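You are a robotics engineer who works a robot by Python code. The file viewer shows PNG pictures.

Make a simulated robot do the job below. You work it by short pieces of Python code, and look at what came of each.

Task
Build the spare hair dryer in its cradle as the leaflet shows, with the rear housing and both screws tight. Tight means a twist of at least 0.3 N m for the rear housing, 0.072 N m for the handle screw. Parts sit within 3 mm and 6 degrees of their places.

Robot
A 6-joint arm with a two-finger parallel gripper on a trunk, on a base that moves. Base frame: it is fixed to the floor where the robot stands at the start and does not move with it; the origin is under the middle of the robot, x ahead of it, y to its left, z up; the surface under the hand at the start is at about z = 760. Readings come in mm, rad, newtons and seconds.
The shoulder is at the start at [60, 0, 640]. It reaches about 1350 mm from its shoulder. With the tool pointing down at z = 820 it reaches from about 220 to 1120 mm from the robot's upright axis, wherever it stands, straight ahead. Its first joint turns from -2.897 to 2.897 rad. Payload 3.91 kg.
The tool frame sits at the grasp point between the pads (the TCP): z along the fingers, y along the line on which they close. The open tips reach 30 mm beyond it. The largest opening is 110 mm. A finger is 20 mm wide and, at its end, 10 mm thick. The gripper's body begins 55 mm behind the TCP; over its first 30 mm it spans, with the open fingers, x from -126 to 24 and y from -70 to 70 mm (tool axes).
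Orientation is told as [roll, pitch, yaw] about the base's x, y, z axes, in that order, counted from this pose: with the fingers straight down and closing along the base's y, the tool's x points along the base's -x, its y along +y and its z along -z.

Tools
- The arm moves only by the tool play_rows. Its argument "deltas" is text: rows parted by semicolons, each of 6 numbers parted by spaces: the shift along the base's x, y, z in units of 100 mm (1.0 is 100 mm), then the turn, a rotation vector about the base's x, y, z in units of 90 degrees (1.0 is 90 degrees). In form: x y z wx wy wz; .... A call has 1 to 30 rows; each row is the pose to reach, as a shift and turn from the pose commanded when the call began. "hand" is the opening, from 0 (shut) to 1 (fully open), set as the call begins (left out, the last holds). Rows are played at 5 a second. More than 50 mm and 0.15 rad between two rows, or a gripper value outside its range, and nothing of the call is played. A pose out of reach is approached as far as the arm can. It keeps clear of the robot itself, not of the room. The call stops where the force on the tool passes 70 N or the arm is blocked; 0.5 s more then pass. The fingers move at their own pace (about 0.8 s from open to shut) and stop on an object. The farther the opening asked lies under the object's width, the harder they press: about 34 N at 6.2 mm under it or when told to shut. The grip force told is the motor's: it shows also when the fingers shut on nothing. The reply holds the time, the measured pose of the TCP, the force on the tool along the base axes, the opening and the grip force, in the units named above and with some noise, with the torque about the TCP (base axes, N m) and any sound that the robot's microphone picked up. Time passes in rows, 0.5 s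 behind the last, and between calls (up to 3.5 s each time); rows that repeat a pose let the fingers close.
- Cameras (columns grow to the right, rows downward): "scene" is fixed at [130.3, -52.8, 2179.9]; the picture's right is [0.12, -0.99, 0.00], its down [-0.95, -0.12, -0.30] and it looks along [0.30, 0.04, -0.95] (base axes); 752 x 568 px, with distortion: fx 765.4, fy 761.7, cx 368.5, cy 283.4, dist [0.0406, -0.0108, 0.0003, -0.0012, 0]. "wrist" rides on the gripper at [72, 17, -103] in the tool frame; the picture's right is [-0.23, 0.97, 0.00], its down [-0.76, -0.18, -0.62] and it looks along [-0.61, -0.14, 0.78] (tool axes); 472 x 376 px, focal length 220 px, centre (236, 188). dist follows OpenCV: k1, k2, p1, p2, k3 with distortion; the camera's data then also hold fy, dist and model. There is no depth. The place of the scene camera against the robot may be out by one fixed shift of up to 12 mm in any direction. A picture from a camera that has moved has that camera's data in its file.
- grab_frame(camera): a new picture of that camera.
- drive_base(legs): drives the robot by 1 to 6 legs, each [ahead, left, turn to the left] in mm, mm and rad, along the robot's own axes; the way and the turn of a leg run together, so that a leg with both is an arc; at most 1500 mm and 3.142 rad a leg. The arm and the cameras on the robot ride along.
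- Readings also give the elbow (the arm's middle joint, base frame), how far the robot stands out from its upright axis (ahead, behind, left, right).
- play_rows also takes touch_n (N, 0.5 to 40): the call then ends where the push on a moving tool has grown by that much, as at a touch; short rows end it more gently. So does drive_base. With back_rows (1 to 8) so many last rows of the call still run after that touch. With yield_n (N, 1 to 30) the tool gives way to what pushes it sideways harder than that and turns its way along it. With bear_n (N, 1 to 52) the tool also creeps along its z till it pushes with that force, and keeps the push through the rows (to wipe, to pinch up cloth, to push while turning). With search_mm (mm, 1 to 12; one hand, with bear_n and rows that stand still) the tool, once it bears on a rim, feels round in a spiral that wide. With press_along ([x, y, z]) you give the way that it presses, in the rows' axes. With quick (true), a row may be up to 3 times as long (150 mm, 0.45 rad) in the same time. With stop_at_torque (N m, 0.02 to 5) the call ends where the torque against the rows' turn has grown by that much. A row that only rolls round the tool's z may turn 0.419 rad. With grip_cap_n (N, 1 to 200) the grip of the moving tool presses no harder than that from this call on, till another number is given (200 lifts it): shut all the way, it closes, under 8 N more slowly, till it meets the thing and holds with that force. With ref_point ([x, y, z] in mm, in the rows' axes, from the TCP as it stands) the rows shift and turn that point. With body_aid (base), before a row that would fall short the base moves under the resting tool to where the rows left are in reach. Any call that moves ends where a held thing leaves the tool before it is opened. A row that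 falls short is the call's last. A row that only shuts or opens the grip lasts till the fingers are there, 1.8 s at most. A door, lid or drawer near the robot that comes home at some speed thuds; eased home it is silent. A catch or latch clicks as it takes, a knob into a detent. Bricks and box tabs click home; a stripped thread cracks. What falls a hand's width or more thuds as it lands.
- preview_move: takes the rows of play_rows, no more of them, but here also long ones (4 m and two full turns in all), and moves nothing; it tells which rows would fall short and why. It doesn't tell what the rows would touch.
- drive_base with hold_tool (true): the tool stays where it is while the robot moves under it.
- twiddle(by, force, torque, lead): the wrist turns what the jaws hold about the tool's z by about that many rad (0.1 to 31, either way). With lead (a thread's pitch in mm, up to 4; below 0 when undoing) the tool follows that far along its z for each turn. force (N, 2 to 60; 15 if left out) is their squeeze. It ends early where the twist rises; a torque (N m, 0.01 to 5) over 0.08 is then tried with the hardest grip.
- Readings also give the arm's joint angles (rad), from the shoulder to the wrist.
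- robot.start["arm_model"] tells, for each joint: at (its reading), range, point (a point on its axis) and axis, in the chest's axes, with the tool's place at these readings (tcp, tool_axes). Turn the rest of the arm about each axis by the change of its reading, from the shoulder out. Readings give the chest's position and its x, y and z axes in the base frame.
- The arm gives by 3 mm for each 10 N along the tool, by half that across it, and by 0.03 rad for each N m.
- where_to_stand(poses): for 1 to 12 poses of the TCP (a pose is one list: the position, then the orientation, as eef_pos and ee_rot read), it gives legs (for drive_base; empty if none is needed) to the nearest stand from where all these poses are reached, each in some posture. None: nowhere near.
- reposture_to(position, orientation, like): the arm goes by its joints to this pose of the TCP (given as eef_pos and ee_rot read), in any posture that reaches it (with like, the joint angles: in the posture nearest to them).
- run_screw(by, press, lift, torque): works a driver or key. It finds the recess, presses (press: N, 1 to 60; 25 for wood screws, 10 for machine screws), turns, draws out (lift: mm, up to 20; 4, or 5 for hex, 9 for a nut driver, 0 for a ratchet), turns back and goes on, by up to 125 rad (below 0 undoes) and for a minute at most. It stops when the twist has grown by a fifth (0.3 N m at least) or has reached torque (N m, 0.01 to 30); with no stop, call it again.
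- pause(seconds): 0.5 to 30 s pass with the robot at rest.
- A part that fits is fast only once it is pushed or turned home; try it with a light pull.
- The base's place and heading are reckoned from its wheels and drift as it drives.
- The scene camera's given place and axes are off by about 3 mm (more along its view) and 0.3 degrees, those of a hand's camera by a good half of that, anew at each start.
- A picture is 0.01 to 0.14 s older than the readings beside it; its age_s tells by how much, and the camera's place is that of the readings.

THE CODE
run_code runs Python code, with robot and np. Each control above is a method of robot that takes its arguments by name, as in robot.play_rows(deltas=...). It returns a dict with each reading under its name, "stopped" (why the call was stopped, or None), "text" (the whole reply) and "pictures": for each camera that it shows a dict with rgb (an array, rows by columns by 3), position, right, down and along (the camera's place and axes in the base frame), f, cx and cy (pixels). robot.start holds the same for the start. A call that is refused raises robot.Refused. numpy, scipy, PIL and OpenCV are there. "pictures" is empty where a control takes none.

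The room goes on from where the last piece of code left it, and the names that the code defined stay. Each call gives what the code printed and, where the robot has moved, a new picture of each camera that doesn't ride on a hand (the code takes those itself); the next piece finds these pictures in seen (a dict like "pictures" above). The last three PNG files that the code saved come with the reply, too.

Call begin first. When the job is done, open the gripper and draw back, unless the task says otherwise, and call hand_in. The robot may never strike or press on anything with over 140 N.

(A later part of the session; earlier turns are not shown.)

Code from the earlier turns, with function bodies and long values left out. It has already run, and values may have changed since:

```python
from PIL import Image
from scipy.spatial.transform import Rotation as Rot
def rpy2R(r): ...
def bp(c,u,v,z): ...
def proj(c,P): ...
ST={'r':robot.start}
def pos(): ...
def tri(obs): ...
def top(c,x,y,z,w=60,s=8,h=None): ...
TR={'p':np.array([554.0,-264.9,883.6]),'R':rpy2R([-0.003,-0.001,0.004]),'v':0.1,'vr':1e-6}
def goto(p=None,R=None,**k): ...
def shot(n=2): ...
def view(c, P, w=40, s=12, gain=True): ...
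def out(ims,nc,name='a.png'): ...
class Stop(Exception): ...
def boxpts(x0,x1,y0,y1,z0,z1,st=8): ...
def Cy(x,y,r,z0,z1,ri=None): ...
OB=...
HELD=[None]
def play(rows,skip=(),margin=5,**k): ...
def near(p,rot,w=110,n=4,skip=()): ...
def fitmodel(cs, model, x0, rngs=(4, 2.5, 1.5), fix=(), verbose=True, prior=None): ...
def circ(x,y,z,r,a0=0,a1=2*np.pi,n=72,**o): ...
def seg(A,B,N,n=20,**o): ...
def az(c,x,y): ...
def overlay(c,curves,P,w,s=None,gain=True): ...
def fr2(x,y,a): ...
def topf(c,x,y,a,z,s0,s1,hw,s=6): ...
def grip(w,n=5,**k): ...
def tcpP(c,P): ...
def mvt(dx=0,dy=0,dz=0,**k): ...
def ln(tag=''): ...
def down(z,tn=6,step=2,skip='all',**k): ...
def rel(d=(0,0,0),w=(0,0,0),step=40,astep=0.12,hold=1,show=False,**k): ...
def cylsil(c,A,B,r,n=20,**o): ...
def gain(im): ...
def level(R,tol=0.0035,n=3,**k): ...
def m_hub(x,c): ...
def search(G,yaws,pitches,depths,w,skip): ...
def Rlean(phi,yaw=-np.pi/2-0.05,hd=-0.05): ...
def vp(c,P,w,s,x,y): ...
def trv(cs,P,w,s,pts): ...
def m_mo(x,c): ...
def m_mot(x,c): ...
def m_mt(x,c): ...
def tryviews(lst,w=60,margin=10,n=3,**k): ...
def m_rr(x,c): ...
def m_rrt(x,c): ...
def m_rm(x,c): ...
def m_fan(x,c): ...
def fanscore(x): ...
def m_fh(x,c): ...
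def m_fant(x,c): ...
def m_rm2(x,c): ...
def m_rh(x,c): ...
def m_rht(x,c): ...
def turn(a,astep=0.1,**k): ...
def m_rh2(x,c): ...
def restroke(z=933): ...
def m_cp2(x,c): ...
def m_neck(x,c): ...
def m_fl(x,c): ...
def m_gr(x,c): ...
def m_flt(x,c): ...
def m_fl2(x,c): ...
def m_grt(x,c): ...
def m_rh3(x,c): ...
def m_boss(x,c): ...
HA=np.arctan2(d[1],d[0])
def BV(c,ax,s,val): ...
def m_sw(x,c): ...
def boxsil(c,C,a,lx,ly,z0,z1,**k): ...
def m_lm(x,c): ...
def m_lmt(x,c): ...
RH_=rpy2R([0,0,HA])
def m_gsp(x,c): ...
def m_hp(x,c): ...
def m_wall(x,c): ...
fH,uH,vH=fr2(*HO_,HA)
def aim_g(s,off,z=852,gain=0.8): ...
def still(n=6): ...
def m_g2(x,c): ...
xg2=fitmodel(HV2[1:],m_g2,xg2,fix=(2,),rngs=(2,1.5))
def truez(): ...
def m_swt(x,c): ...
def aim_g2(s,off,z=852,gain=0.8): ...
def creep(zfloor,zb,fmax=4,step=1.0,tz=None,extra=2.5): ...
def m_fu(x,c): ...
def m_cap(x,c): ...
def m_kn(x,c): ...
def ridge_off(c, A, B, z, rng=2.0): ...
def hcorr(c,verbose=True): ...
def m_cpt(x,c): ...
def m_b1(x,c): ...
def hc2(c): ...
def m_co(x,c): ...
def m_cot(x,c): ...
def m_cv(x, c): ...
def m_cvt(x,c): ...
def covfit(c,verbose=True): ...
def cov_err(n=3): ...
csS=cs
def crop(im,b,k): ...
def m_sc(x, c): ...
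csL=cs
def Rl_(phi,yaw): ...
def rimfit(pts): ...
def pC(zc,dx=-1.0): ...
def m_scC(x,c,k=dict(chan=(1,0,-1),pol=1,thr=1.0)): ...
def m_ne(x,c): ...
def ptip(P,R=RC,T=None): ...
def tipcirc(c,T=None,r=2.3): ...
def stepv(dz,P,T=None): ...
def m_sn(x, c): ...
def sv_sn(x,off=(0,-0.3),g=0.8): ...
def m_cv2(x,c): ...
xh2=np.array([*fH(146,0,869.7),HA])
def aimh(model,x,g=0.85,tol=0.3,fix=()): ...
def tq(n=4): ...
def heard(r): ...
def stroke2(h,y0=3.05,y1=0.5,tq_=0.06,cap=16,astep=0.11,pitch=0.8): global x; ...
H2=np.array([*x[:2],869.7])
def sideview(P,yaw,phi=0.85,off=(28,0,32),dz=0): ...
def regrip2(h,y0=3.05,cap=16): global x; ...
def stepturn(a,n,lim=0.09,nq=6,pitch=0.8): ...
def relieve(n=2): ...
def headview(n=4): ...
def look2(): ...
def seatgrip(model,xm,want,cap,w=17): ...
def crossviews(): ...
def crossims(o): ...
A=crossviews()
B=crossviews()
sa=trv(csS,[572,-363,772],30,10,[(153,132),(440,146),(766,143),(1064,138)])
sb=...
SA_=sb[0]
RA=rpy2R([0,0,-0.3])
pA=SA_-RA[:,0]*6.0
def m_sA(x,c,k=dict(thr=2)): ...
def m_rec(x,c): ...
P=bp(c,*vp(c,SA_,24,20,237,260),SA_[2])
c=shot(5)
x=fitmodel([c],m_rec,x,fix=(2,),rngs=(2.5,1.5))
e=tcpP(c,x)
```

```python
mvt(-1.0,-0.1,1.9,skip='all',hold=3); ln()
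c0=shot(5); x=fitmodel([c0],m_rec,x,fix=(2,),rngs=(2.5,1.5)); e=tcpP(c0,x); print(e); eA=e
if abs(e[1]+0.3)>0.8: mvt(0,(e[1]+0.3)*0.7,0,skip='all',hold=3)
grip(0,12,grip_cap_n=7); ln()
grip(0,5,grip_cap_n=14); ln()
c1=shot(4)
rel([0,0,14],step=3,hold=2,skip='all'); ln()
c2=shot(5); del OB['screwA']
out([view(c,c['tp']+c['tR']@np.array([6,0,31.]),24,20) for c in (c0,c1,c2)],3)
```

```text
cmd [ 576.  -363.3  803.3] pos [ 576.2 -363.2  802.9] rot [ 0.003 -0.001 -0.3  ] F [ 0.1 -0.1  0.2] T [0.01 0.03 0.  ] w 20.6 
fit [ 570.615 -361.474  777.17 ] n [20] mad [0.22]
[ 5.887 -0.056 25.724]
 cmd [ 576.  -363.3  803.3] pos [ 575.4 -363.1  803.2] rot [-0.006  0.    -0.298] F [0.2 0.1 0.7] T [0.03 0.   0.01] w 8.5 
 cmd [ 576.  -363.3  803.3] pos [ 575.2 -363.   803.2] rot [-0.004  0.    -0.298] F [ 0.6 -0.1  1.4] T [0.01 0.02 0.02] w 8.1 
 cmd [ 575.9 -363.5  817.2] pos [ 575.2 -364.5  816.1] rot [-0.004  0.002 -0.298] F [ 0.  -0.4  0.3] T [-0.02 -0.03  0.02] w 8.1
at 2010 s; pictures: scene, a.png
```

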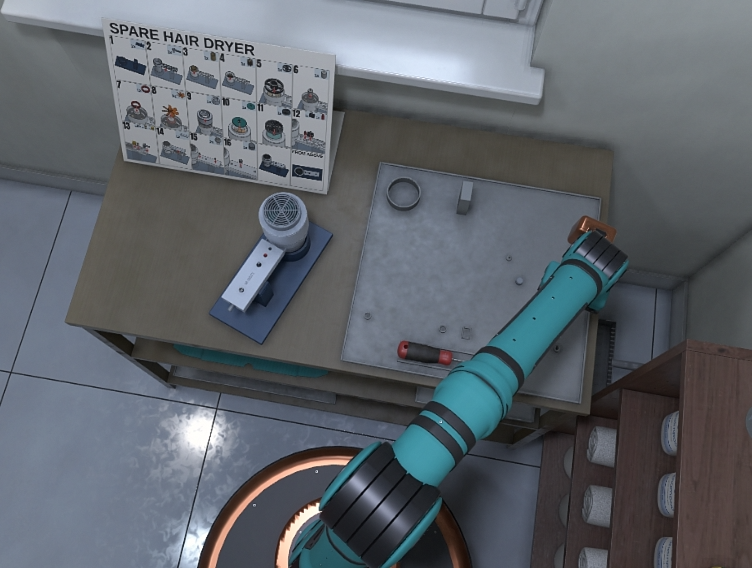

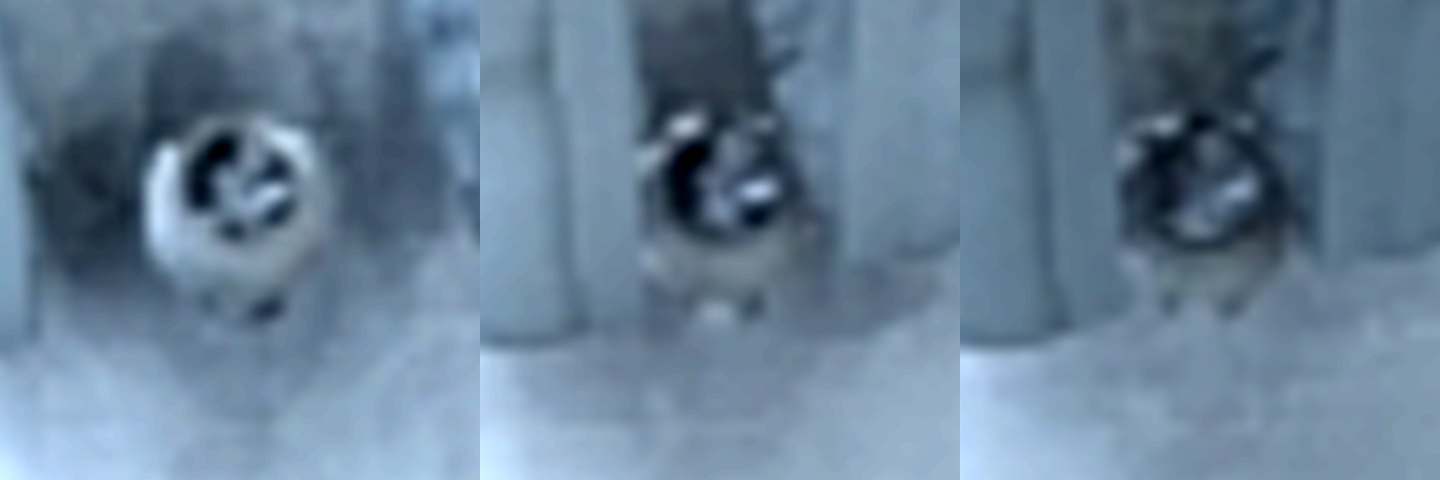

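```python
TIP=np.array([5.9,-0.15,37.1]); HELD[0]=boxpts(1.5,10.3,-3,3,26,37.1)
goto([570,-350,900],RA,hold=0)
goto([540,-80,1010],[0,0,0.8],hold=0)
goto([540,150,1010],[0,0,2.0],hold=0)
goto(fH(70,0,1000),RH_,hold=0)
print(near(fH(58.4,0,903),RH_,9,6))
goto(fH(70,0,925),RH_,step=20,hold=2,margin=3); level(RH_)
cQ=shot(4)
goto(fH(59.5,0,913),RH_,step=4,hold=2,margin=2,touch_n=5); level(RH_); ln()
def m_ce(x,c):
    R=Rot.from_euler('z',x[3]).as_matrix(); C=np.array(x[:3]); f=lambda s,t: C+R[:,0]*s+R[:,1]*t
    return [seg(f(28,23.6),f(75,23.6),R[:,1],24,pol=-1,thr=5),seg(f(28,-23.6),f(75,-23.6),-R[:,1],24,pol=-1,thr=5)]
def aim1(g=0.85,tol=0.3):
    c=shot(3); xg=fitmodel([c],m_g2,xg2,fix=(3,4,5,6),rngs=(4,2,1.5),verbose=False); dg=xg[:3]-xg2[:3]; P=fH(52.5,0,869.7)+dg
    xe=fitmodel([c],m_ce,[*P,HA],fix=(0,2,3),rngs=(3,1.5),verbose=False); dt=(xe[:3]-P)@vH
    e=tcpP(c,P+vH*dt*0.6); d=e[:2]-TIP[:2]; print('dg',dg.round(2),'edge dt %.2f'%dt,'hole-tip',d.round(2),'tip above cover %.2f'%(e[2]-TIP[2]))
    if np.linalg.norm(d)>3: raise Stop('far')
    if g and np.linalg.norm(d)>tol: mvt(d[0]*g,d[1]*g,0,skip='all',hold=2)
    return c,xe,d
c,xe,d=aim1(g=0)
out([overlay(c,m_ce(xe,c)+[circ(*fH(88.5,0,869.7),4.2,n=16)],fH(70,0,890),100),view(c,c['tp']+c['tR']@np.array([6,0,31.]),24,20)],2)
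Image.fromarray(gain(c['rgb'][::-1,::-1])).resize((944,752),Image.BICUBIC).save('b.png')
```

```text
[('coveron', -4.1, [1, -3, 37]), ('boss1', -0.4, [10, -3, 37]), ('lampin', 2.1, [-10, -4, 30]), ('rearon', 6.3, [10, -3, 26]), ('housing', 7.8, [10, -3, 26]), ('handle', 8.9, [1, -3, 37])]
 cmd [582.7 184.  913. ] pos [582.2 184.3 912.7] rot [-0.001 -0.001  2.723] F [ 0.2  0.2 -0.3] T [ 0.   -0.01 -0.03] w 8.1 
dg [-0.78  1.6  -0.09] edge dt 0.00 hole-tip [-0.15 -1.09] tip above cover 5.78
at 2021 s; pictures: scene, a.png, b.png
```

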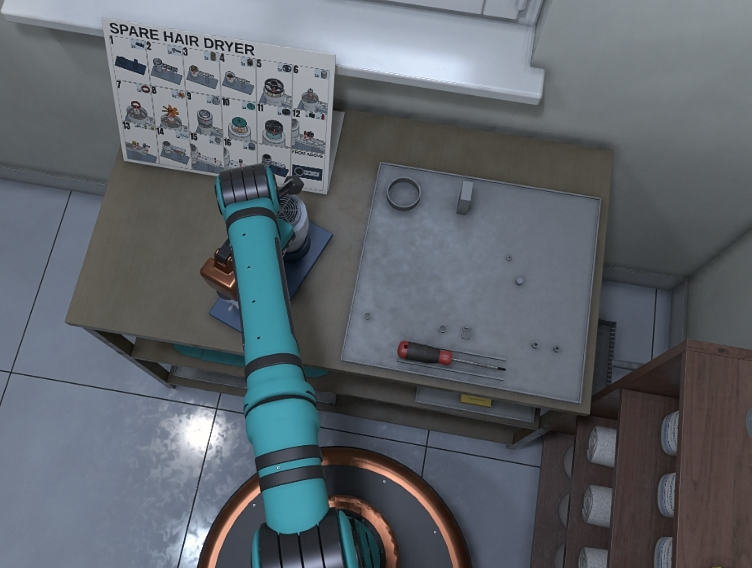

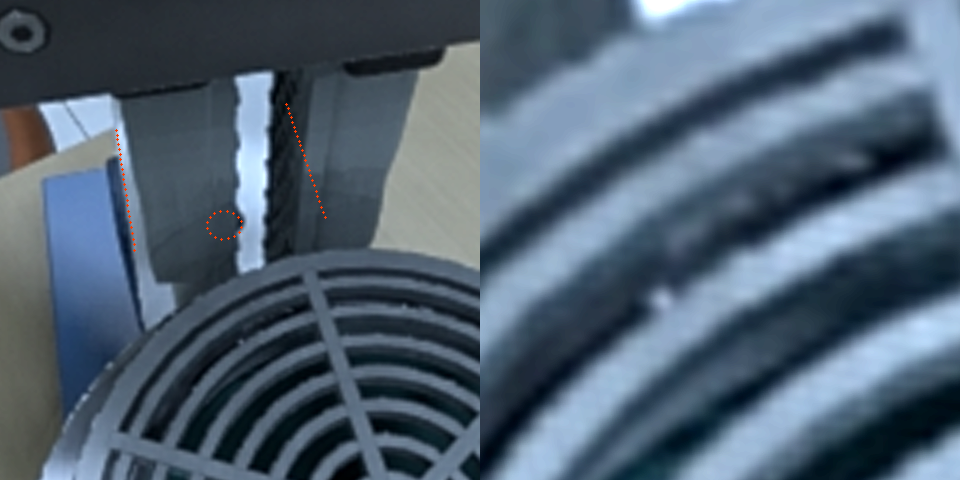

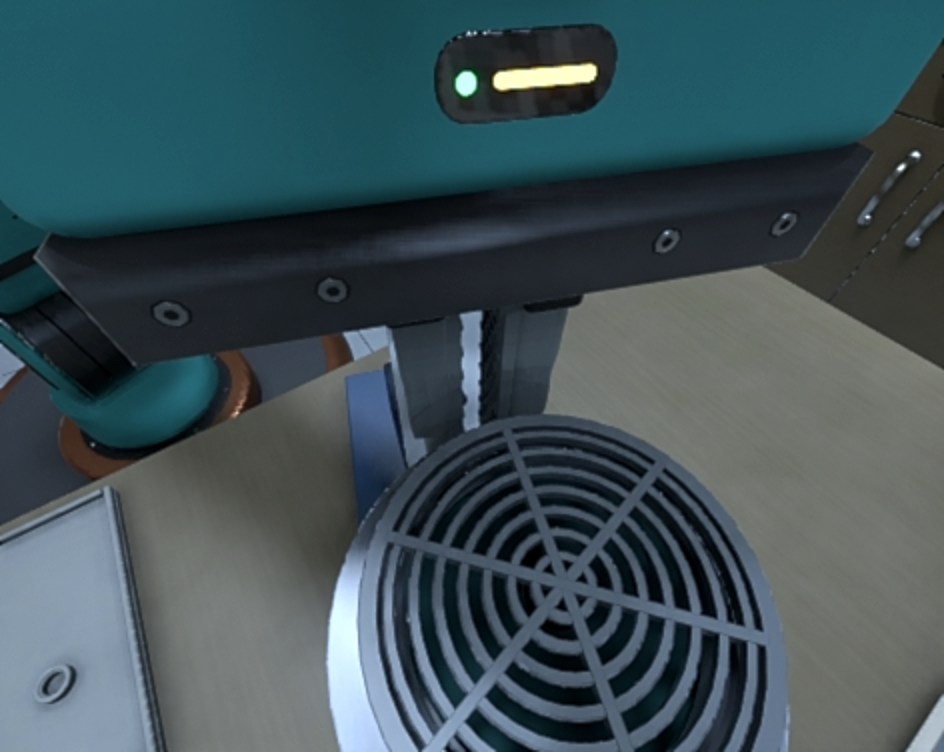

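```python
c,xe,d=aim1()
mvt(0,0,3,skip='all',hold=2,step=1.5)
for i in range(3):
    c,xe,d=aim1(g=0.7,tol=0.4)
    if np.linalg.norm(d)<=0.4: break
for i in range(10):
    rel([0,0,-0.8],hold=1,skip='all',free=False); f=still(4); print('F tool',f.round(1),end=' '); c,xe,d=aim1(g=0)
    if f[2]<-1.5: break
ln()
```

```text
dg [-0.77  1.6  -0.09] edge dt 0.00 hole-tip [-0.14 -1.09] tip above cover 5.77
dg [-0.48  1.24  0.23] edge dt 0.66 hole-tip [-0.04  0.55] tip above cover 2.27
dg [-0.32  1.48  0.22] edge dt 0.00 hole-tip [ 0.5  -0.76] tip above cover 2.93
dg [-0.84  1.29  0.03] edge dt 0.65 hole-tip [-0.04  0.4 ] tip above cover 2.80
F tool [-0.1 -0.4 -0. ] dg [-0.9   1.21 -0.25] edge dt 0.71 hole-tip [-0.05  0.38] tip above cover 2.75
F tool [-0.1  0.1 -0.1] dg [-0.07  1.34  0.08] edge dt 0.80 hole-tip [-0.08  0.2 ] tip above cover 1.27
F tool [-0.2 -0.3  0.1] dg [-0.08  1.33 -0.17] edge dt 0.70 hole-tip [-0.1   0.21] tip above cover 1.30
F tool [-0.  -0.1 -0.4] dg [-0.37  1.37 -0.15] edge dt 0.72 hole-tip [-0.14 -0.01] tip above cover -0.20
F tool [ 0.2  0.1 -0. ] dg [-0.67  1.47  0.14] edge dt 0.56 hole-tip [0.13 0.23] tip above cover -1.38
F tool [-0.1 -0.1  0. ] dg [-0.86  1.83 -0.02] edge dt 0.60 hole-tip [ 0.02 -0.04] tip above cover -2.49
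F tool [ 0.6  0.1 -0.1] dg [-0.79  1.5   0.28] edge dt 0.60 hole-tip [0.19 0.27] tip above cover -3.68
F tool [ 0.5 -0.2 -0. ] dg [-0.81  1.51  0.  ] edge dt 0.60 hole-tip [0.2  0.26] tip above cover -3.67
F tool [1.4 0.3 0.7] dg [-0.36  1.87  0.52] edge dt 1.39 hole-tip [-0.23  0.37] tip above cover -5.18
F tool [ 1.4  1.  -0.6] dg [-0.11 -0.09  2.79] edge dt -0.42 hole-tip [0.79 0.98] tip above cover -7.73
 cmd [583.3 184.9 901.6] pos [582.8 185.5 901.3] rot [0.001 0.001 2.723] F [ 0.9 -1.4  0.6] T [-0.06 -0.01  0.01] w 8.1
at 2040 s; pictures: scene
```

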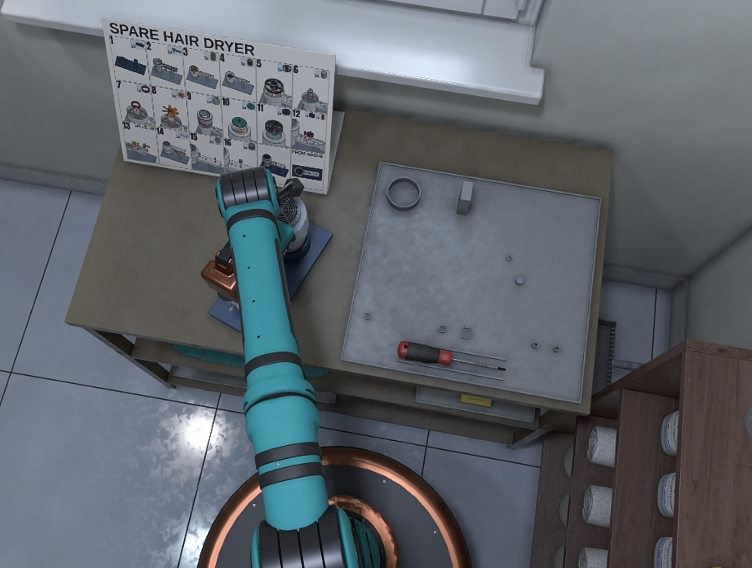

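```python
for i in range(3):
    rel([0,0,1.0],hold=2,skip='all',free=False); ln()
rel([0,0,14],step=2,hold=1,skip='all'); ln()
goto(fH(100,0,925),RH_,step=10,hold=2,skip='all')
c=shot(5); cQ2=c
out([view(k,k['tp']+k['tR']@np.array([6,0,31.]),24,20) for k in (c2,c)]+[view(c,fH(53.5,0,869.7),24,20)],3)
```

```text
cmd [583.3 184.9 902.6] pos [582.8 185.3 901.4] rot [-0.001 -0.001  2.723] F [ 0.2  0.8 -1.3] T [ 0.03  0.   -0.02] w 8.1 
 cmd [583.3 184.9 903.6] pos [581.7 184.9 904.8] rot [-0.001 -0.001  2.723] F [ 0.1  0.1 -1.3] T [0.02 0.01 0.  ] w 8.1 
 cmd [583.3 184.9 904.6] pos [583.2 186.  905.1] rot [ 0.001 -0.001  2.723] F [-0.4 -0.4 -0.5] T [-0.01  0.03  0.  ] w 8.1 
 cmd [583.2 185.  918.2] pos [582.6 185.  916.9] rot [-0.001 -0.001  2.723] F [ 0.2  0.9 -0.8] T [-0.01  0.   -0.01] w 8.1
at 2045 s; pictures: scene, a.png
```

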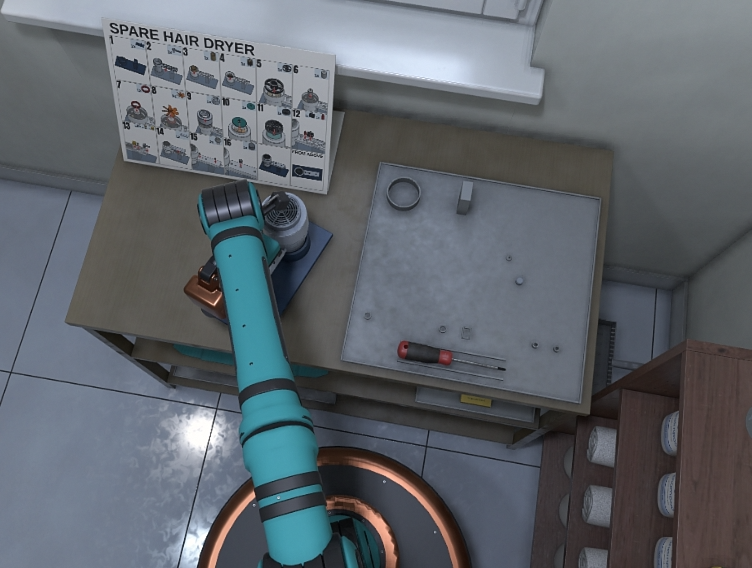

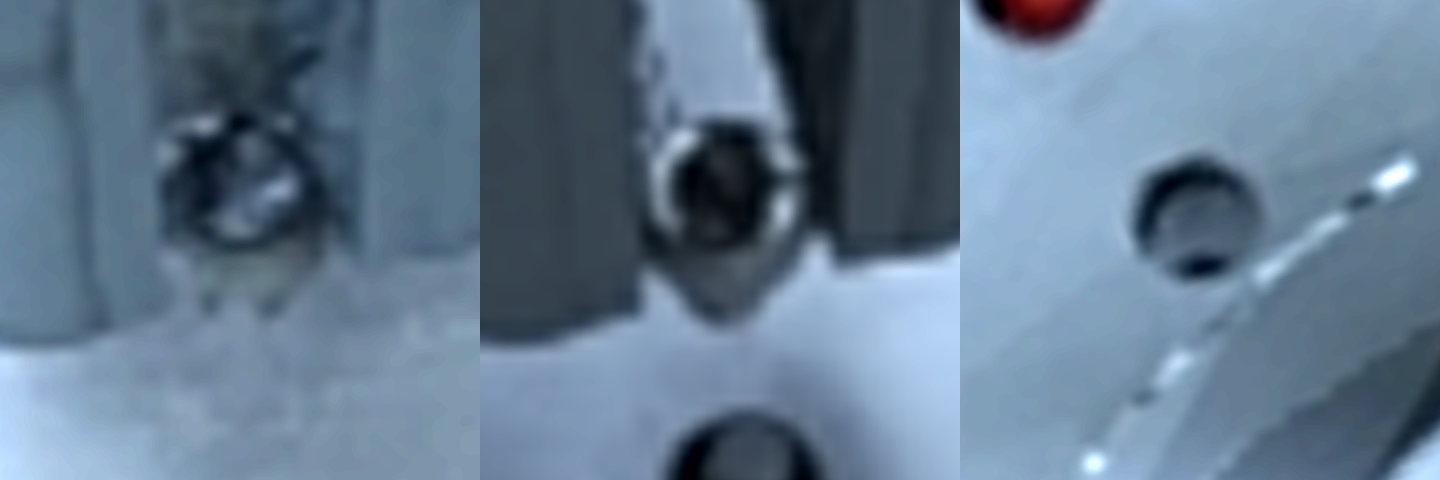

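```python
goto([583.3,184.9,918],RH_,step=10,hold=1,skip='all'); 
goto([583.3,184.9,909.5],RH_,step=3,hold=2,skip='all'); level(RH_)
for i in range(3):
    c,xe,d=aim1(g=0.7,tol=0.45)
    if np.linalg.norm(d)<=0.45: break
for i in range(14):
    rel([0,0,-0.8],hold=1,skip='all',free=False); f=still(4); print('z %.1f read %.1f'%(TR['p'][2],pos()[2]),'F tool',f.round(1))
    if f[2]<-3 or np.linalg.norm(f[:2])>4 or TR['p'][2]<899.2: break
ln()
```

```text
dg [-1.01  1.72 -0.05] edge dt 1.26 hole-tip [-0.52  0.3 ] tip above cover 3.45
dg [-0.86  1.98 -0.05] edge dt 1.19 hole-tip [-0.24  0.51] tip above cover 2.22
dg [-0.2   2.08  0.38] edge dt 1.09 hole-tip [ 0.25 -0.51] tip above cover 2.86
z 908.7 read 908.9 F tool [ 0.2  0.1 -0.1]
z 907.9 read 909.2 F tool [-0.1  0.1 -0. ]
z 907.1 read 907.6 F tool [-0.2  0.4 -0.2]
z 906.3 read 906.8 F tool [ 0.1 -0.2 -0. ]
z 905.5 read 905.6 F tool [-0.7 -0.2  0.1]
z 904.7 read 905.5 F tool [-0.1  0.1 -0.3]
z 903.9 read 905.5 F tool [ 0.1 -0.2 -0.1]
z 903.1 read 904.4 F tool [-0.1  0.1  0.2]
z 902.3 read 904.1 F tool [-0.  -0.5 -0.1]
z 901.5 read 901.5 F tool [-0.8 -1.2 -0.5]
z 900.7 read 901.5 F tool [ 0.3 -0.  -3.1]
 cmd [582.9 184.8 900.7] pos [582.8 184.8 901.5] rot [-0.001 -0.001  2.723] F [ 0.3 -0.1  3.1] T [ 0.   -0.02 -0.01] w 8.2
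at 2066 s; pictures: scene
```

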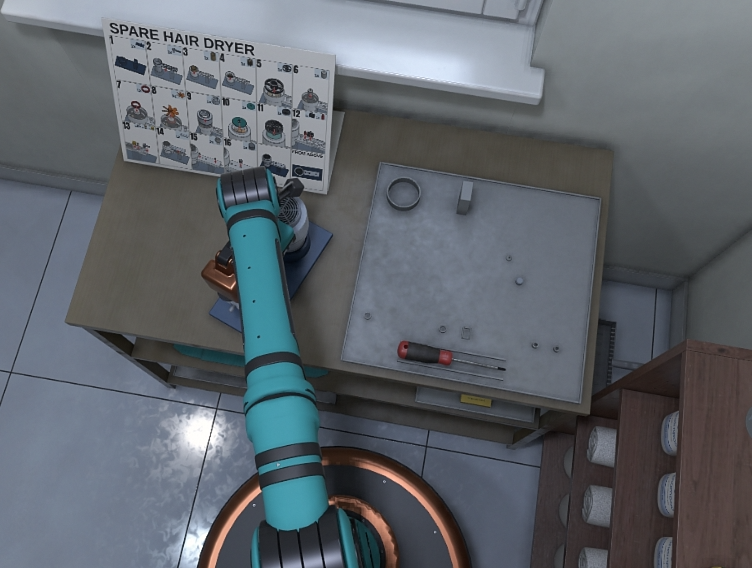

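```python
HELD[0]=None
S1=TR['p']+TR['R']@np.array([5.9,-0.15,0]); print(S1,(S1-fH(0,0,0))@uH)
def pose1(a,z=None):
    R=rpy2R([0,0,HA+a]); p=S1-R@np.array([5.9,-0.15,0]); 
    if z is not None: p[2]=z
    return p,R
for a in (-0.5,-0.4,-0.3,0,0.3,0.4,0.5):
    print(a,[near(*pose1(a),w,2,skip=('coveron','boss1','lampin','switchin','handle')) for w in (8,13)])
```

```text
[588.307 182.587 900.737] 53.88837092451074
-0.5 [[('rearon', 2.0, [10, -19, -17]), ('housing', 4.3, [10, -14, 18])], [('rearon', 1.7, [10, -21, -17]), ('housing', 3.6, [10, -16, 18])]]
-0.4 [[('rearon', 3.9, [10, -19, -17]), ('housing', 5.5, [10, -14, 18])], [('rearon', 3.8, [10, -21, -17]), ('housing', 5.2, [10, -16, 18])]]
-0.3 [[('rearon', 5.7, [10, -14, 2]), ('housing', 6.9, [10, -14, 18])], [('rearon', 5.7, [10, -16, 2]), ('housing', 6.8, [10, -16, 18])]]
0 [[('rearon', 8.1, [10, 4, 2]), ('housing', 9.6, [10, -4, 18])], [('rearon', 8.4, [10, 6, 2]), ('housing', 9.8, [10, -6, 18])]]
0.3 [[('rearon', 5.5, [10, 14, 2]), ('housing', 7.4, [10, 14, 18])], [('rearon', 5.4, [10, 16, 2]), ('housing', 7.4, [10, 16, 18])]]
0.4 [[('rearon', 3.6, [10, 19, -17]), ('housing', 6.0, [10, 14, 18])], [('rearon', 3.5, [10, 21, -17]), ('housing', 5.8, [10, 16, 18])]]
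0.5 [[('rearon', 1.7, [10, 19, -17]), ('housing', 4.7, [10, 14, 18])], [('rearon', 1.4, [10, 21, -17]), ('housing', 4.2, [10, 16, 18])]]
at 2066 s; pictures: none, as the robot has not moved
```

```python
def arc1(a0,a1,dz=0,n=6,hold=2,**k):
    p0,Ra=pose1(a0); rows=[]
    for i in range(n):
        a=a0+(a1-a0)*(i+1)/n; p,R=pose1(a); rows.append(np.r_[p[:2]-p0[:2],dz*(i+1)/n,0,0,a-a0])
    return play(rows+[rows[-1]]*hold,skip='all',free=False,**k)
rel([0,0,-0.4],hold=1,skip='all',free=False)
r=arc1(0,-0.3); print(heard(r)); ln()
for i in range(2):
    rel([0,0,1.2],hold=1,skip='all',free=False)
    grip(13,3); arc1(-0.3,0.3); grip(0,6,grip_cap_n=14); ln()
    rel([0,0,-1.3],hold=2,skip='all',free=False); ln()
    r=arc1(0.3,-0.3,n=8); print(heard(r),end=''); ln()
for i in range(3):
    rel([0,0,0.8],hold=3,skip='all',free=False); ln()
```

```text
[]
 cmd [583.8 186.4 900.3] pos [583.6 186.  901.7] rot [0.002 0.    2.427] F [1.5 0.  3.1] T [0.07 0.08 0.08] w 8.2 
 cmd [582.4 183.1 901.5] pos [583.2 184.5 901.1] rot [ 0.002 -0.004  3.021] F [ 0.3 -0.9  0.7] T [-0.02 -0.02 -0.04] w 8.3 
 cmd [582.4 183.1 900.2] pos [583.6 184.4 901.1] rot [ 0.002 -0.006  3.021] F [-2.2  0.6  2.6] T [ 0.01  0.02 -0.05] w 8.3 
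[] cmd [583.8 186.4 900.2] pos [584.5 186.5 902.4] rot [ 0.    -0.001  2.426] F [ 0.8 -0.   3. ] T [0.03 0.02 0.12] w 8.3 
 cmd [582.4 183.1 901.4] pos [582.6 183.4 901.6] rot [ 0.004 -0.005  3.017] F [0.1 0.9 0.8] T [ 0.06  0.04 -0.04] w 7.9 
 cmd [582.4 183.1 900.1] pos [582.5 183.4 901.6] rot [ 0.004 -0.005  3.015] F [0.3 0.  2.1] T [ 0.    0.04 -0.06] w 7.8 
[] cmd [583.8 186.4 900.1] pos [583.1 187.1 902.5] rot [0.002 0.002 2.422] F [ 1. -0.  3.] T [-0.01  0.    0.13] w 7.9 
 cmd [583.8 186.4 900.9] pos [583.1 187.1 902.5] rot [0.002 0.002 2.422] F [0.9 0.4 3. ] T [0.   0.02 0.12] w 7.9 
 cmd [583.8 186.4 901.7] pos [583.2 187.2 902.5] rot [0.001 0.001 2.42 ] F [ 1.1 -1.   1.2] T [0.01 0.   0.12] w 7.9 
 cmd [583.8 186.4 902.5] pos [583.  187.3 902.6] rot [-0.001  0.002  2.422] F [ 3.5 -0.9  0.4] T [ 0.01 -0.08  0.11] w 7.9
at 2088 s; pictures: scene
```

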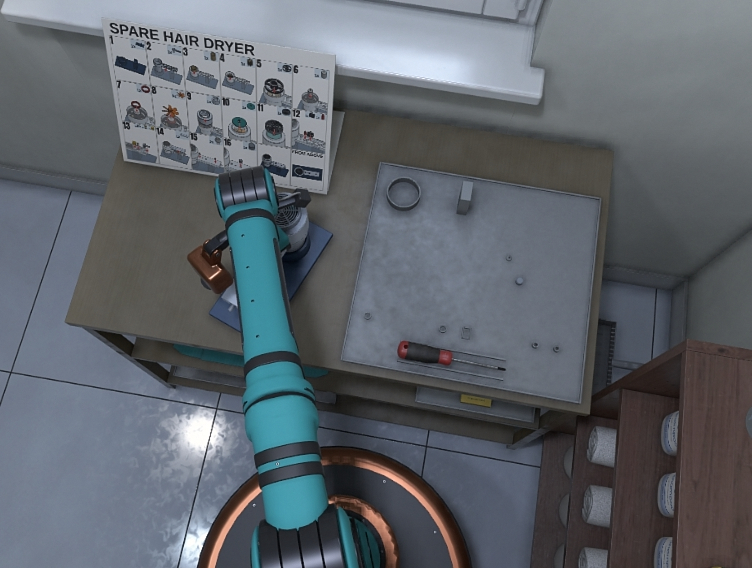

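```python
grip(16,4); ln()
rel([0,0,15],step=3,hold=0,skip='all',free=False)
goto(fH(75,0,925),RH_,step=10,hold=0,skip='all')
goto(fH(110,0,945),RH_,hold=1,margin=3)
cT=shot(4)
grip(30,2)
H1=np.array([S1[0],S1[1],869.7])
goto(fH(140,0,975),RH_,hold=0)
goto(fH(140,0,975),[0,0,0.3],hold=0)
for yw in (0.3,0.5,0.7):
  for off in ((28,0,32),(30,0,50),(35,0,60)):
    p,R=sideview(H1+[0,0,4],yw,phi=0.9,off=off); print(yw,off,p.round(0),near(p,R,30,2))
```

```text
cmd [583.8 186.4 902.5] pos [584.6 187.9 901.4] rot [0.006 0.002 2.425] F [ 0.4 -0.4  0.2] T [-0.02  0.    0.01] w 16.0 
0.3 (28, 0, 32) [581. 180. 916.] [('rearon', -18.5, [-6, -25, 30]), ('grilleon', 2.9, [-10, -25, 10])]
0.3 (30, 0, 50) [569. 177. 928.] [('rearon', -6.6, [-6, -25, 30]), ('grilleon', 0.6, [-10, -25, 26])]
0.3 (35, 0, 60) [564. 175. 938.] [('rearon', 0.3, [-2, -25, 30]), ('grilleon', 2.1, [-10, -25, 30])]
0.5 (28, 0, 32) [582. 179. 916.] [('rearon', -19.7, [-6, -25, 30]), ('grilleon', -0.5, [-10, -30, 2])]
0.5 (30, 0, 50) [570. 173. 928.] [('rearon', -8.4, [-2, -25, 30]), ('grilleon', -0.7, [-10, -25, 22])]
0.5 (35, 0, 60) [566. 170. 938.] [('rearon', -2.2, [2, -25, 30]), ('grilleon', -2.0, [-10, -25, 30])]
0.7 (28, 0, 32) [582. 178. 916.] [('rearon', -17.9, [-6, -25, 30]), ('grilleon', -2.1, [-10, -25, 2])]
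0.7 (30, 0, 50) [573. 169. 928.] [('rearon', -10.8, [-2, -25, 30]), ('grilleon', -2.4, [-10, -25, 22])]
0.7 (35, 0, 60) [569. 166. 938.] [('grilleon', -5.1, [-10, -25, 30]), ('rearon', -4.7, [6, -25, 30])]
at 2100 s; pictures: scene
```

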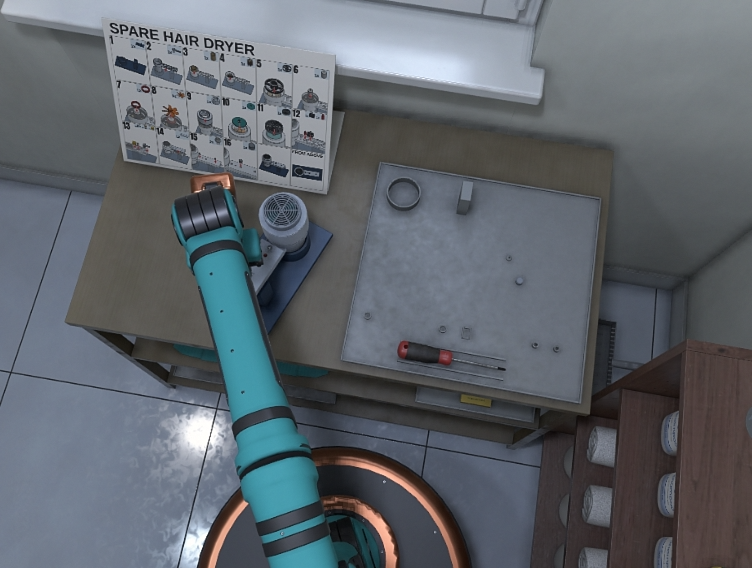

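```python
p,R=sideview(H1+[0,0,4],0.5,phi=0.9,off=(28,-48,38)); print(p,near(p,R,30,3))
goto([p[0]-10,p[1]+10,970],[0,0,0.5],hold=0)
goto([p[0]-10,p[1]+10,960],R,hold=0)
goto(p,R,step=12,hold=2,margin=8)
c=shot(6); cSV3=c
out([view(c,H1+[0,0,4]+uH*6,40,15),view(cT,H1+[0,0,4]+uH*6,40,15)],2)
goto([p[0]-10,p[1]+10,960],R,hold=0)
goto([p[0]-10,p[1]+10,980],[0,0,0.5],hold=0)
```

```text
[554.446 218.784 919.254] [('coveron', 22.8, [10, -20, 30]), ('rearon', 25.9, [-10, -25, 30]), ('lampin', 26.4, [10, -25, 30])]
at 2108 s; pictures: scene, a.png
```

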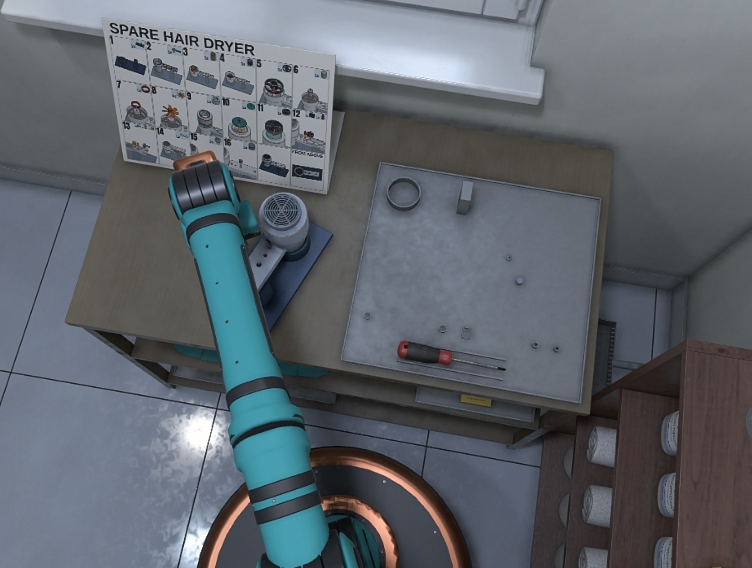

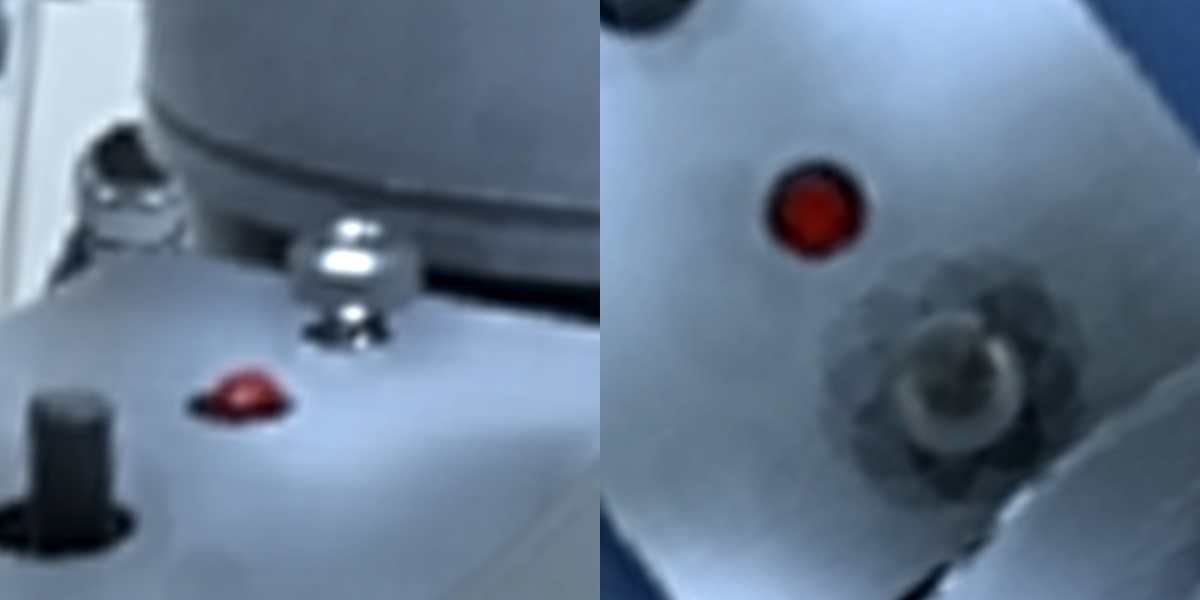

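```python
OB['screw1']=Cy(H1[0],H1[1],4.6,869,877.5)
goto([480,0,960],[0,0,-0.6],hold=0)
grip(70,2)
RD=rpy2R([0,0,-1.62])
cs=tryviews([([450,-110,880],RD),([448,-165,850],RD),([445,-270,830],RD),([460,-130,850],[0,0,-0.05]),([455,-230,840],[0,0,-0.05])],margin=10,n=4)
csD=cs
out([gain(c['rgb'][::-1,::-1]) for c in cs],3)
out([topf(c,452,-60,-1.62,783,-10,240,35,4) for c in cs],1,'b.png')
```

```text
at 2121 s; pictures: scene, a.png, b.png
```

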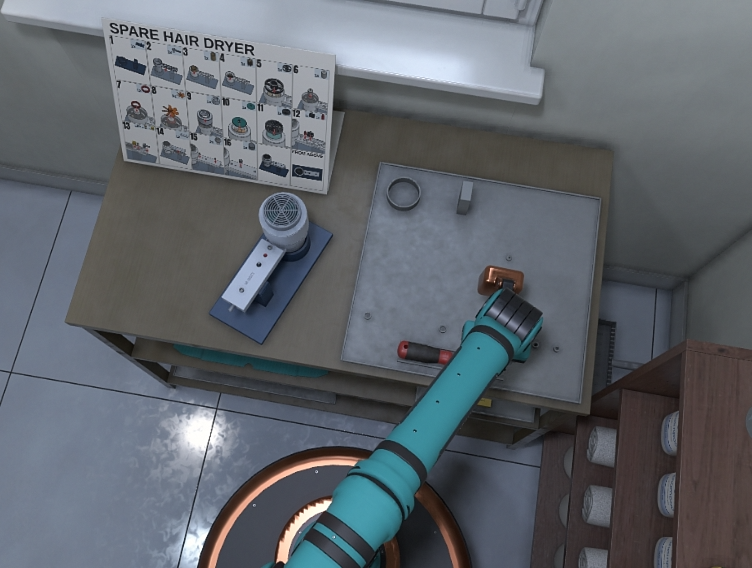

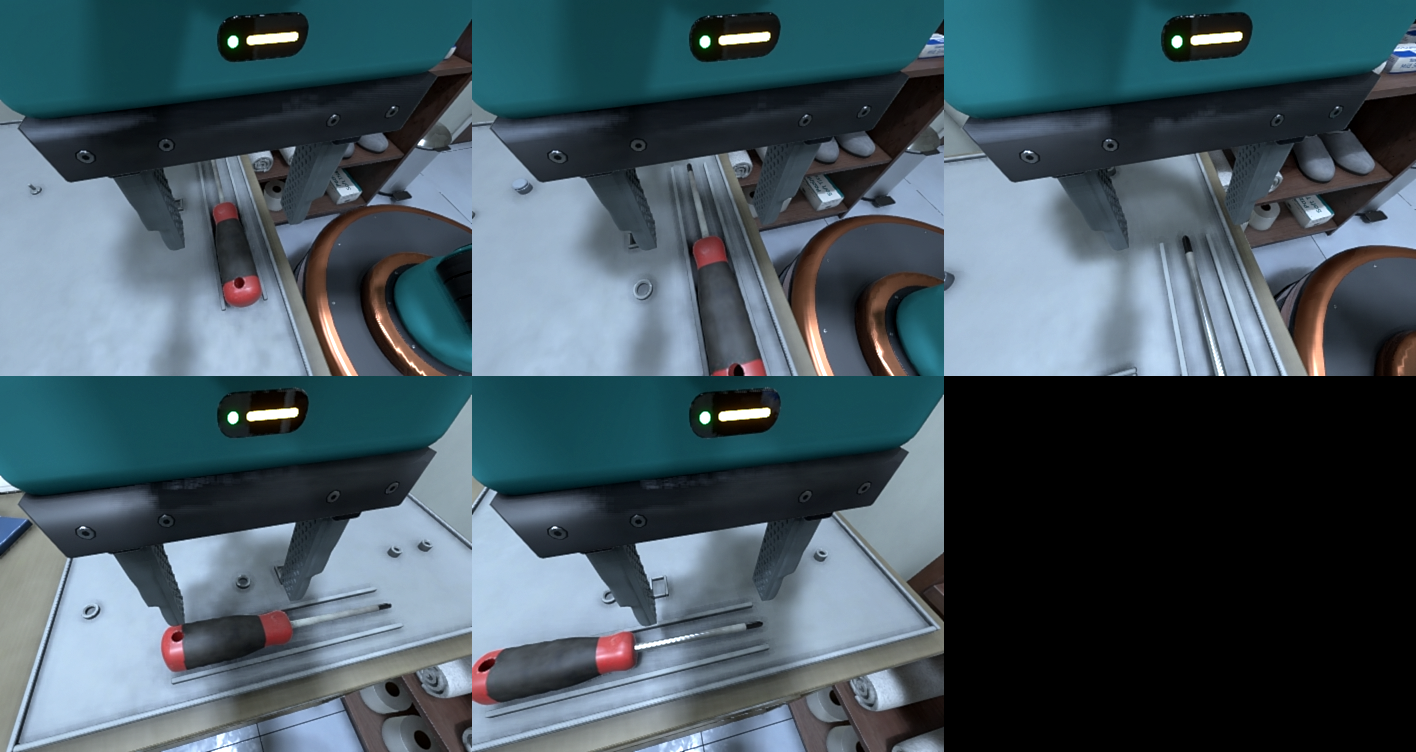

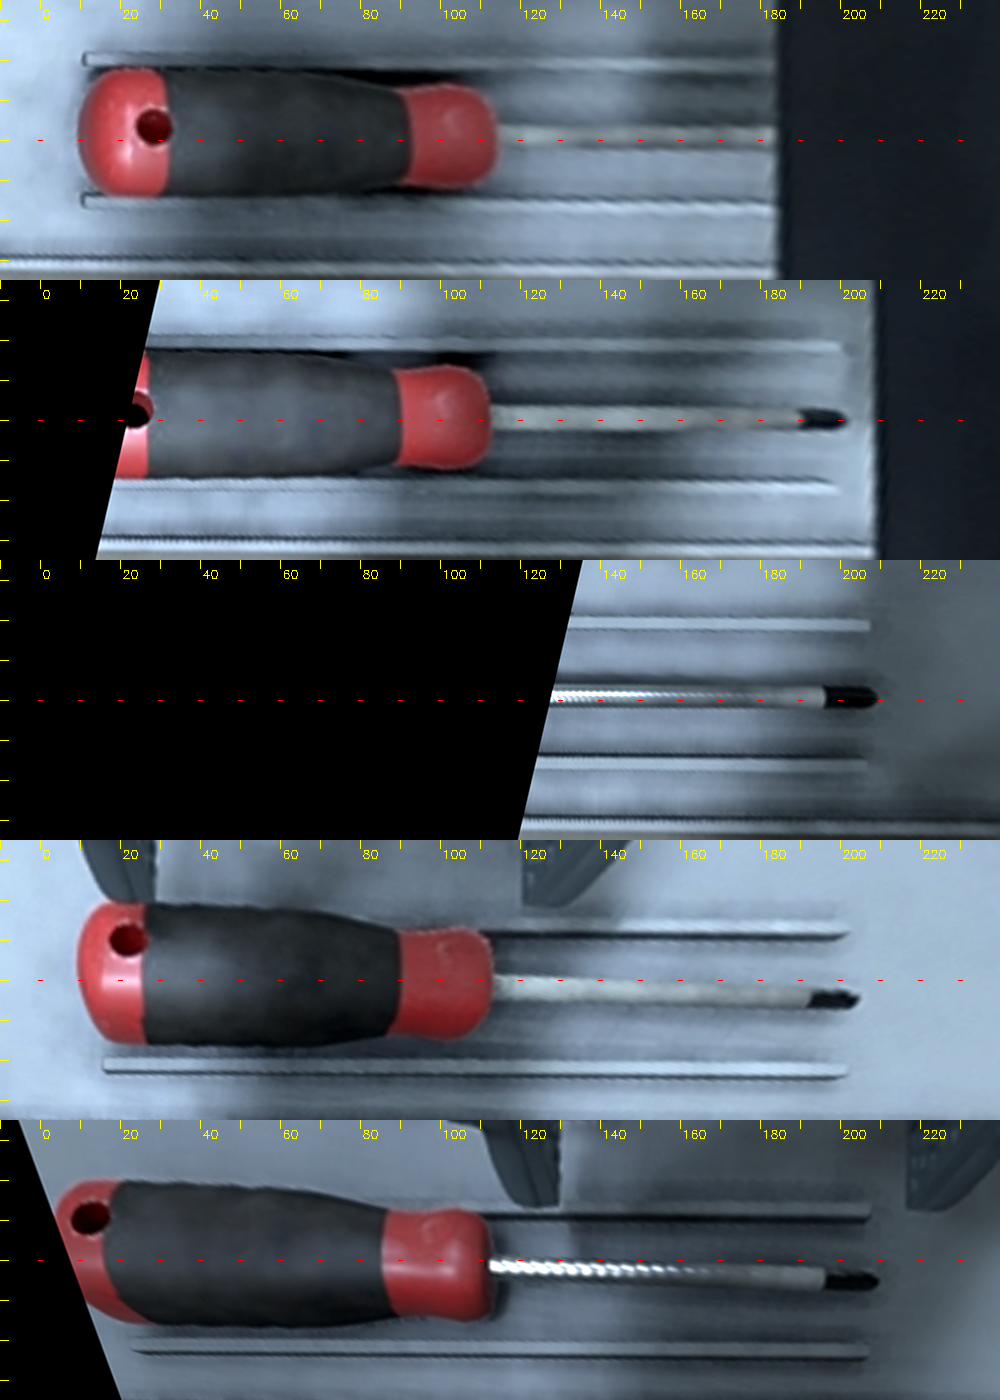

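```python
fd,ud,vd=fr2(452,-60,-1.62)
def tp_(c,s,t): return (c,proj(c,fd(s,t,783))[0])
tipD=tri([tp_(csD[1],201.7,0.2),tp_(csD[2],209.5,0.7),tp_(csD[3],205,-4.5),tp_(csD[4],210,-5.2)]); print(tipD)
def axisD(x): 
    return np.array([np.cos(x[3])*np.cos(x[4]),np.sin(x[3])*np.cos(x[4]),np.sin(x[4])])
def m_dr(x,c):
    # x: tip xyz, heading (toward tip), pitch, handle r, shaft r
    u=axisD(x); T=np.array(x[:3]); f=lambda d: T-u*d
    return cylsil(c,f(2.5+0),f(2.6),0.1,1,thr=999)+cylsil(c,f(18),f(92),x[6],20,thr=3)+cylsil(c,f(4),f(11),x[6],4,pol=1,thr=5)+cylsil(c,f(150),f(182),x[5],14,pol=1,thr=4)+cylsil(c,f(104),f(109),x[7],4,chan=(1,-.5,-.5),pol=-1,thr=3)
xd=fitmodel(csD,m_dr,[*tipD[0],-1.622,-0.05,15.3,2.5,12.4],fix=(1,),rngs=(4,2.5,1.5))
u=axisD(xd); print('handle end',xd[:3]-u*202, 'mid',xd[:3]-u*160)
out([overlay(c,m_dr(xd,c)+[xd[:3]-u*202],xd[:3]-u*110,240) for c in csD],3)
```

```text
(array([ 440.525, -274.276,  771.233]), [array([0.3, 0.6]), array([-0.2, -0.6]), array([ 0.6, -0.5]), array([-0.4,  0.1])])
code33:5: RuntimeWarning: invalid value encountered in sqrt
  N=w*r/D+s*v*np.sqrt(1-(r/D)**2); o_.append(seg(A+r*N,B+r*N,N,n,**o))
fit [ 440.034 -274.276  772.54    -1.638   -0.043   16.703    2.754   12.638] n [66, 75, 37, 84, 75] mad [0.33, 0.3, 0.34, 0.32, 0.31]
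handle end [453.519 -72.917 781.308] mid [ 450.715 -114.784  779.485]
at 2121 s; pictures: a.png
```

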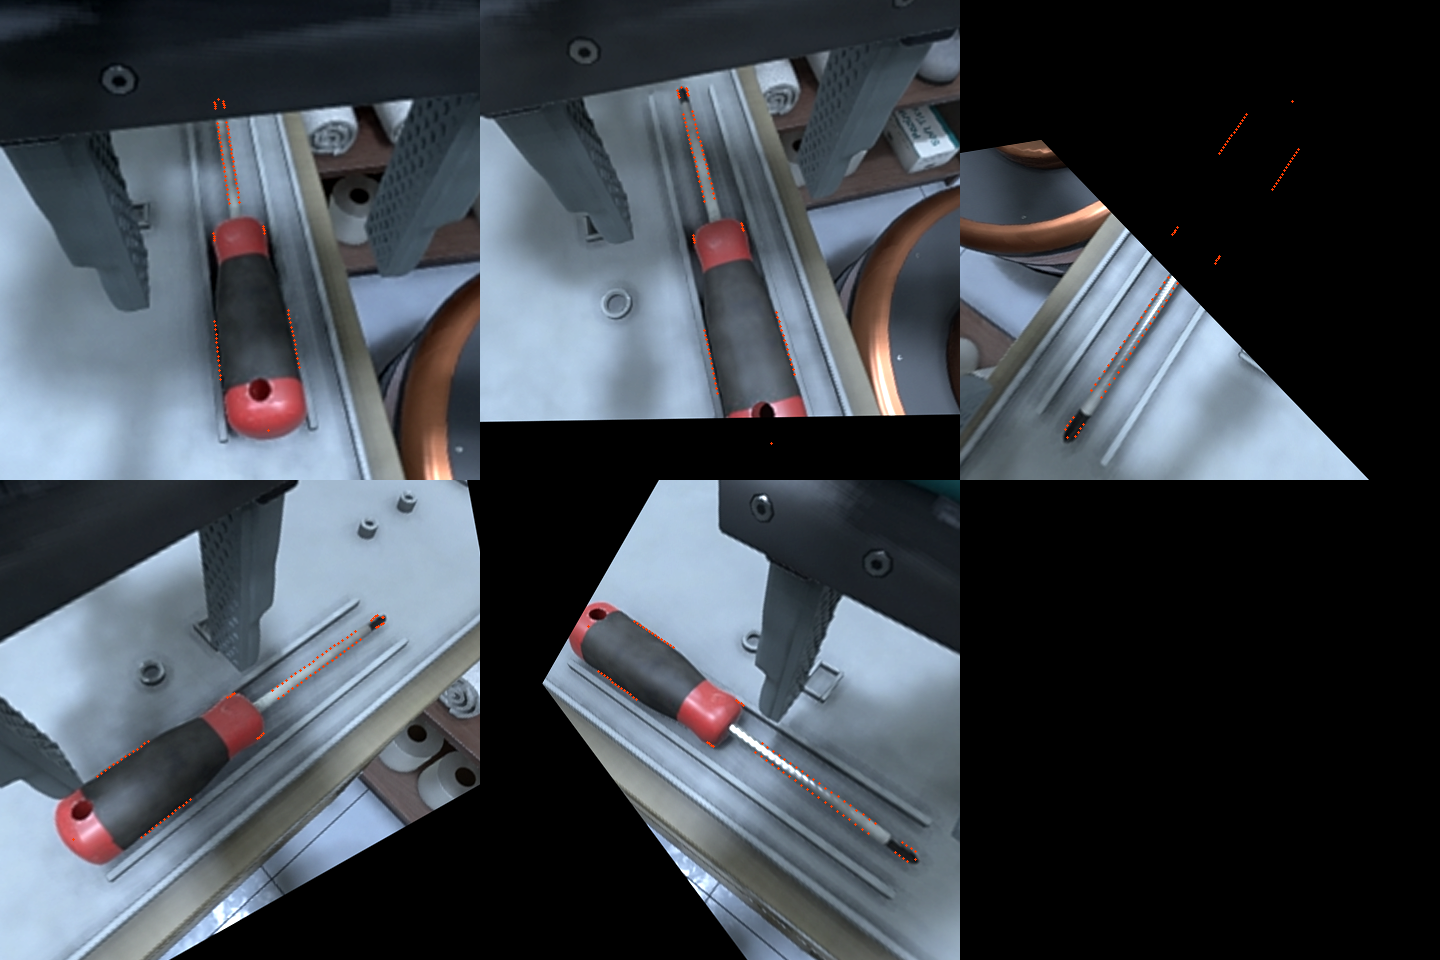

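```python
goto([470,-100,980],[0,0,0],hold=0)
goto([450,200,1010],[0,0,0.3],hold=0)
goto([450,400,950],[0,0,0],hold=0)
cs=tryviews([([450,400,850],[0,0,0]),([440,400,830],[0,0,1.52]),([420,400,860],Rl_(0.5,0.5))],margin=10,n=3)
csE=cs
goto([430,400,900],[0,0,0.5],hold=1)
out([gain(c['rgb'][::-1,::-1]) for c in cs],3)
out([gain(top(c,430,400,760.2,200,2.5)) for c in cs],3,'b.png')
print(ST['r']['joint angles']); print(robot.start['arm_model'])
```

```text
[-0.822, -0.066, 0.0, 1.955, 0.003, 1.248, 0.319]
{'at': [0.24696, -0.09215, 0.0, 1.57219, 0.0007, 1.65894, -0.24696], 'range': [[-2.86234, 2.86234], [-1.46608, 2.05949], [0.0, 0.0], [0.03491, 2.56563], [-2.86234, 2.86234], [-2.00713, 2.00713], [-3.00197, 3.00197]], 'point': [[-1.2, 0.2, -149.3], [-1.6, 0.3, 0.7], [-17.9, 4.3, 177.7], [-11.4, 2.6, 595.2], [153.5, -39.0, 657.5], [512.7, -129.6, 692.2], [513.1, -129.6, 622.2]], 'axis': [[0.0025, -0.0004, -1.0], [0.2444, 0.9697, 0.0002], [0.0, 0.0, 0.0], [0.2444, 0.9697, 0.0002], [0.9655, -0.2434, 0.0931], [0.2444, 0.9697, 0.0009], [0.0052, -0.0004, -1.0]], 'slides': [False, False, False, False, False, False, False], 'tcp': [513.8, -129.6, 487.2], 'tool_axes': [[-1.0, -0.0001, -0.0052], [-0.0001, 1.0, -0.0004], [0.0052, -0.0004, -1.0]]}
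at 2137 s; pictures: scene, a.png, b.png
```

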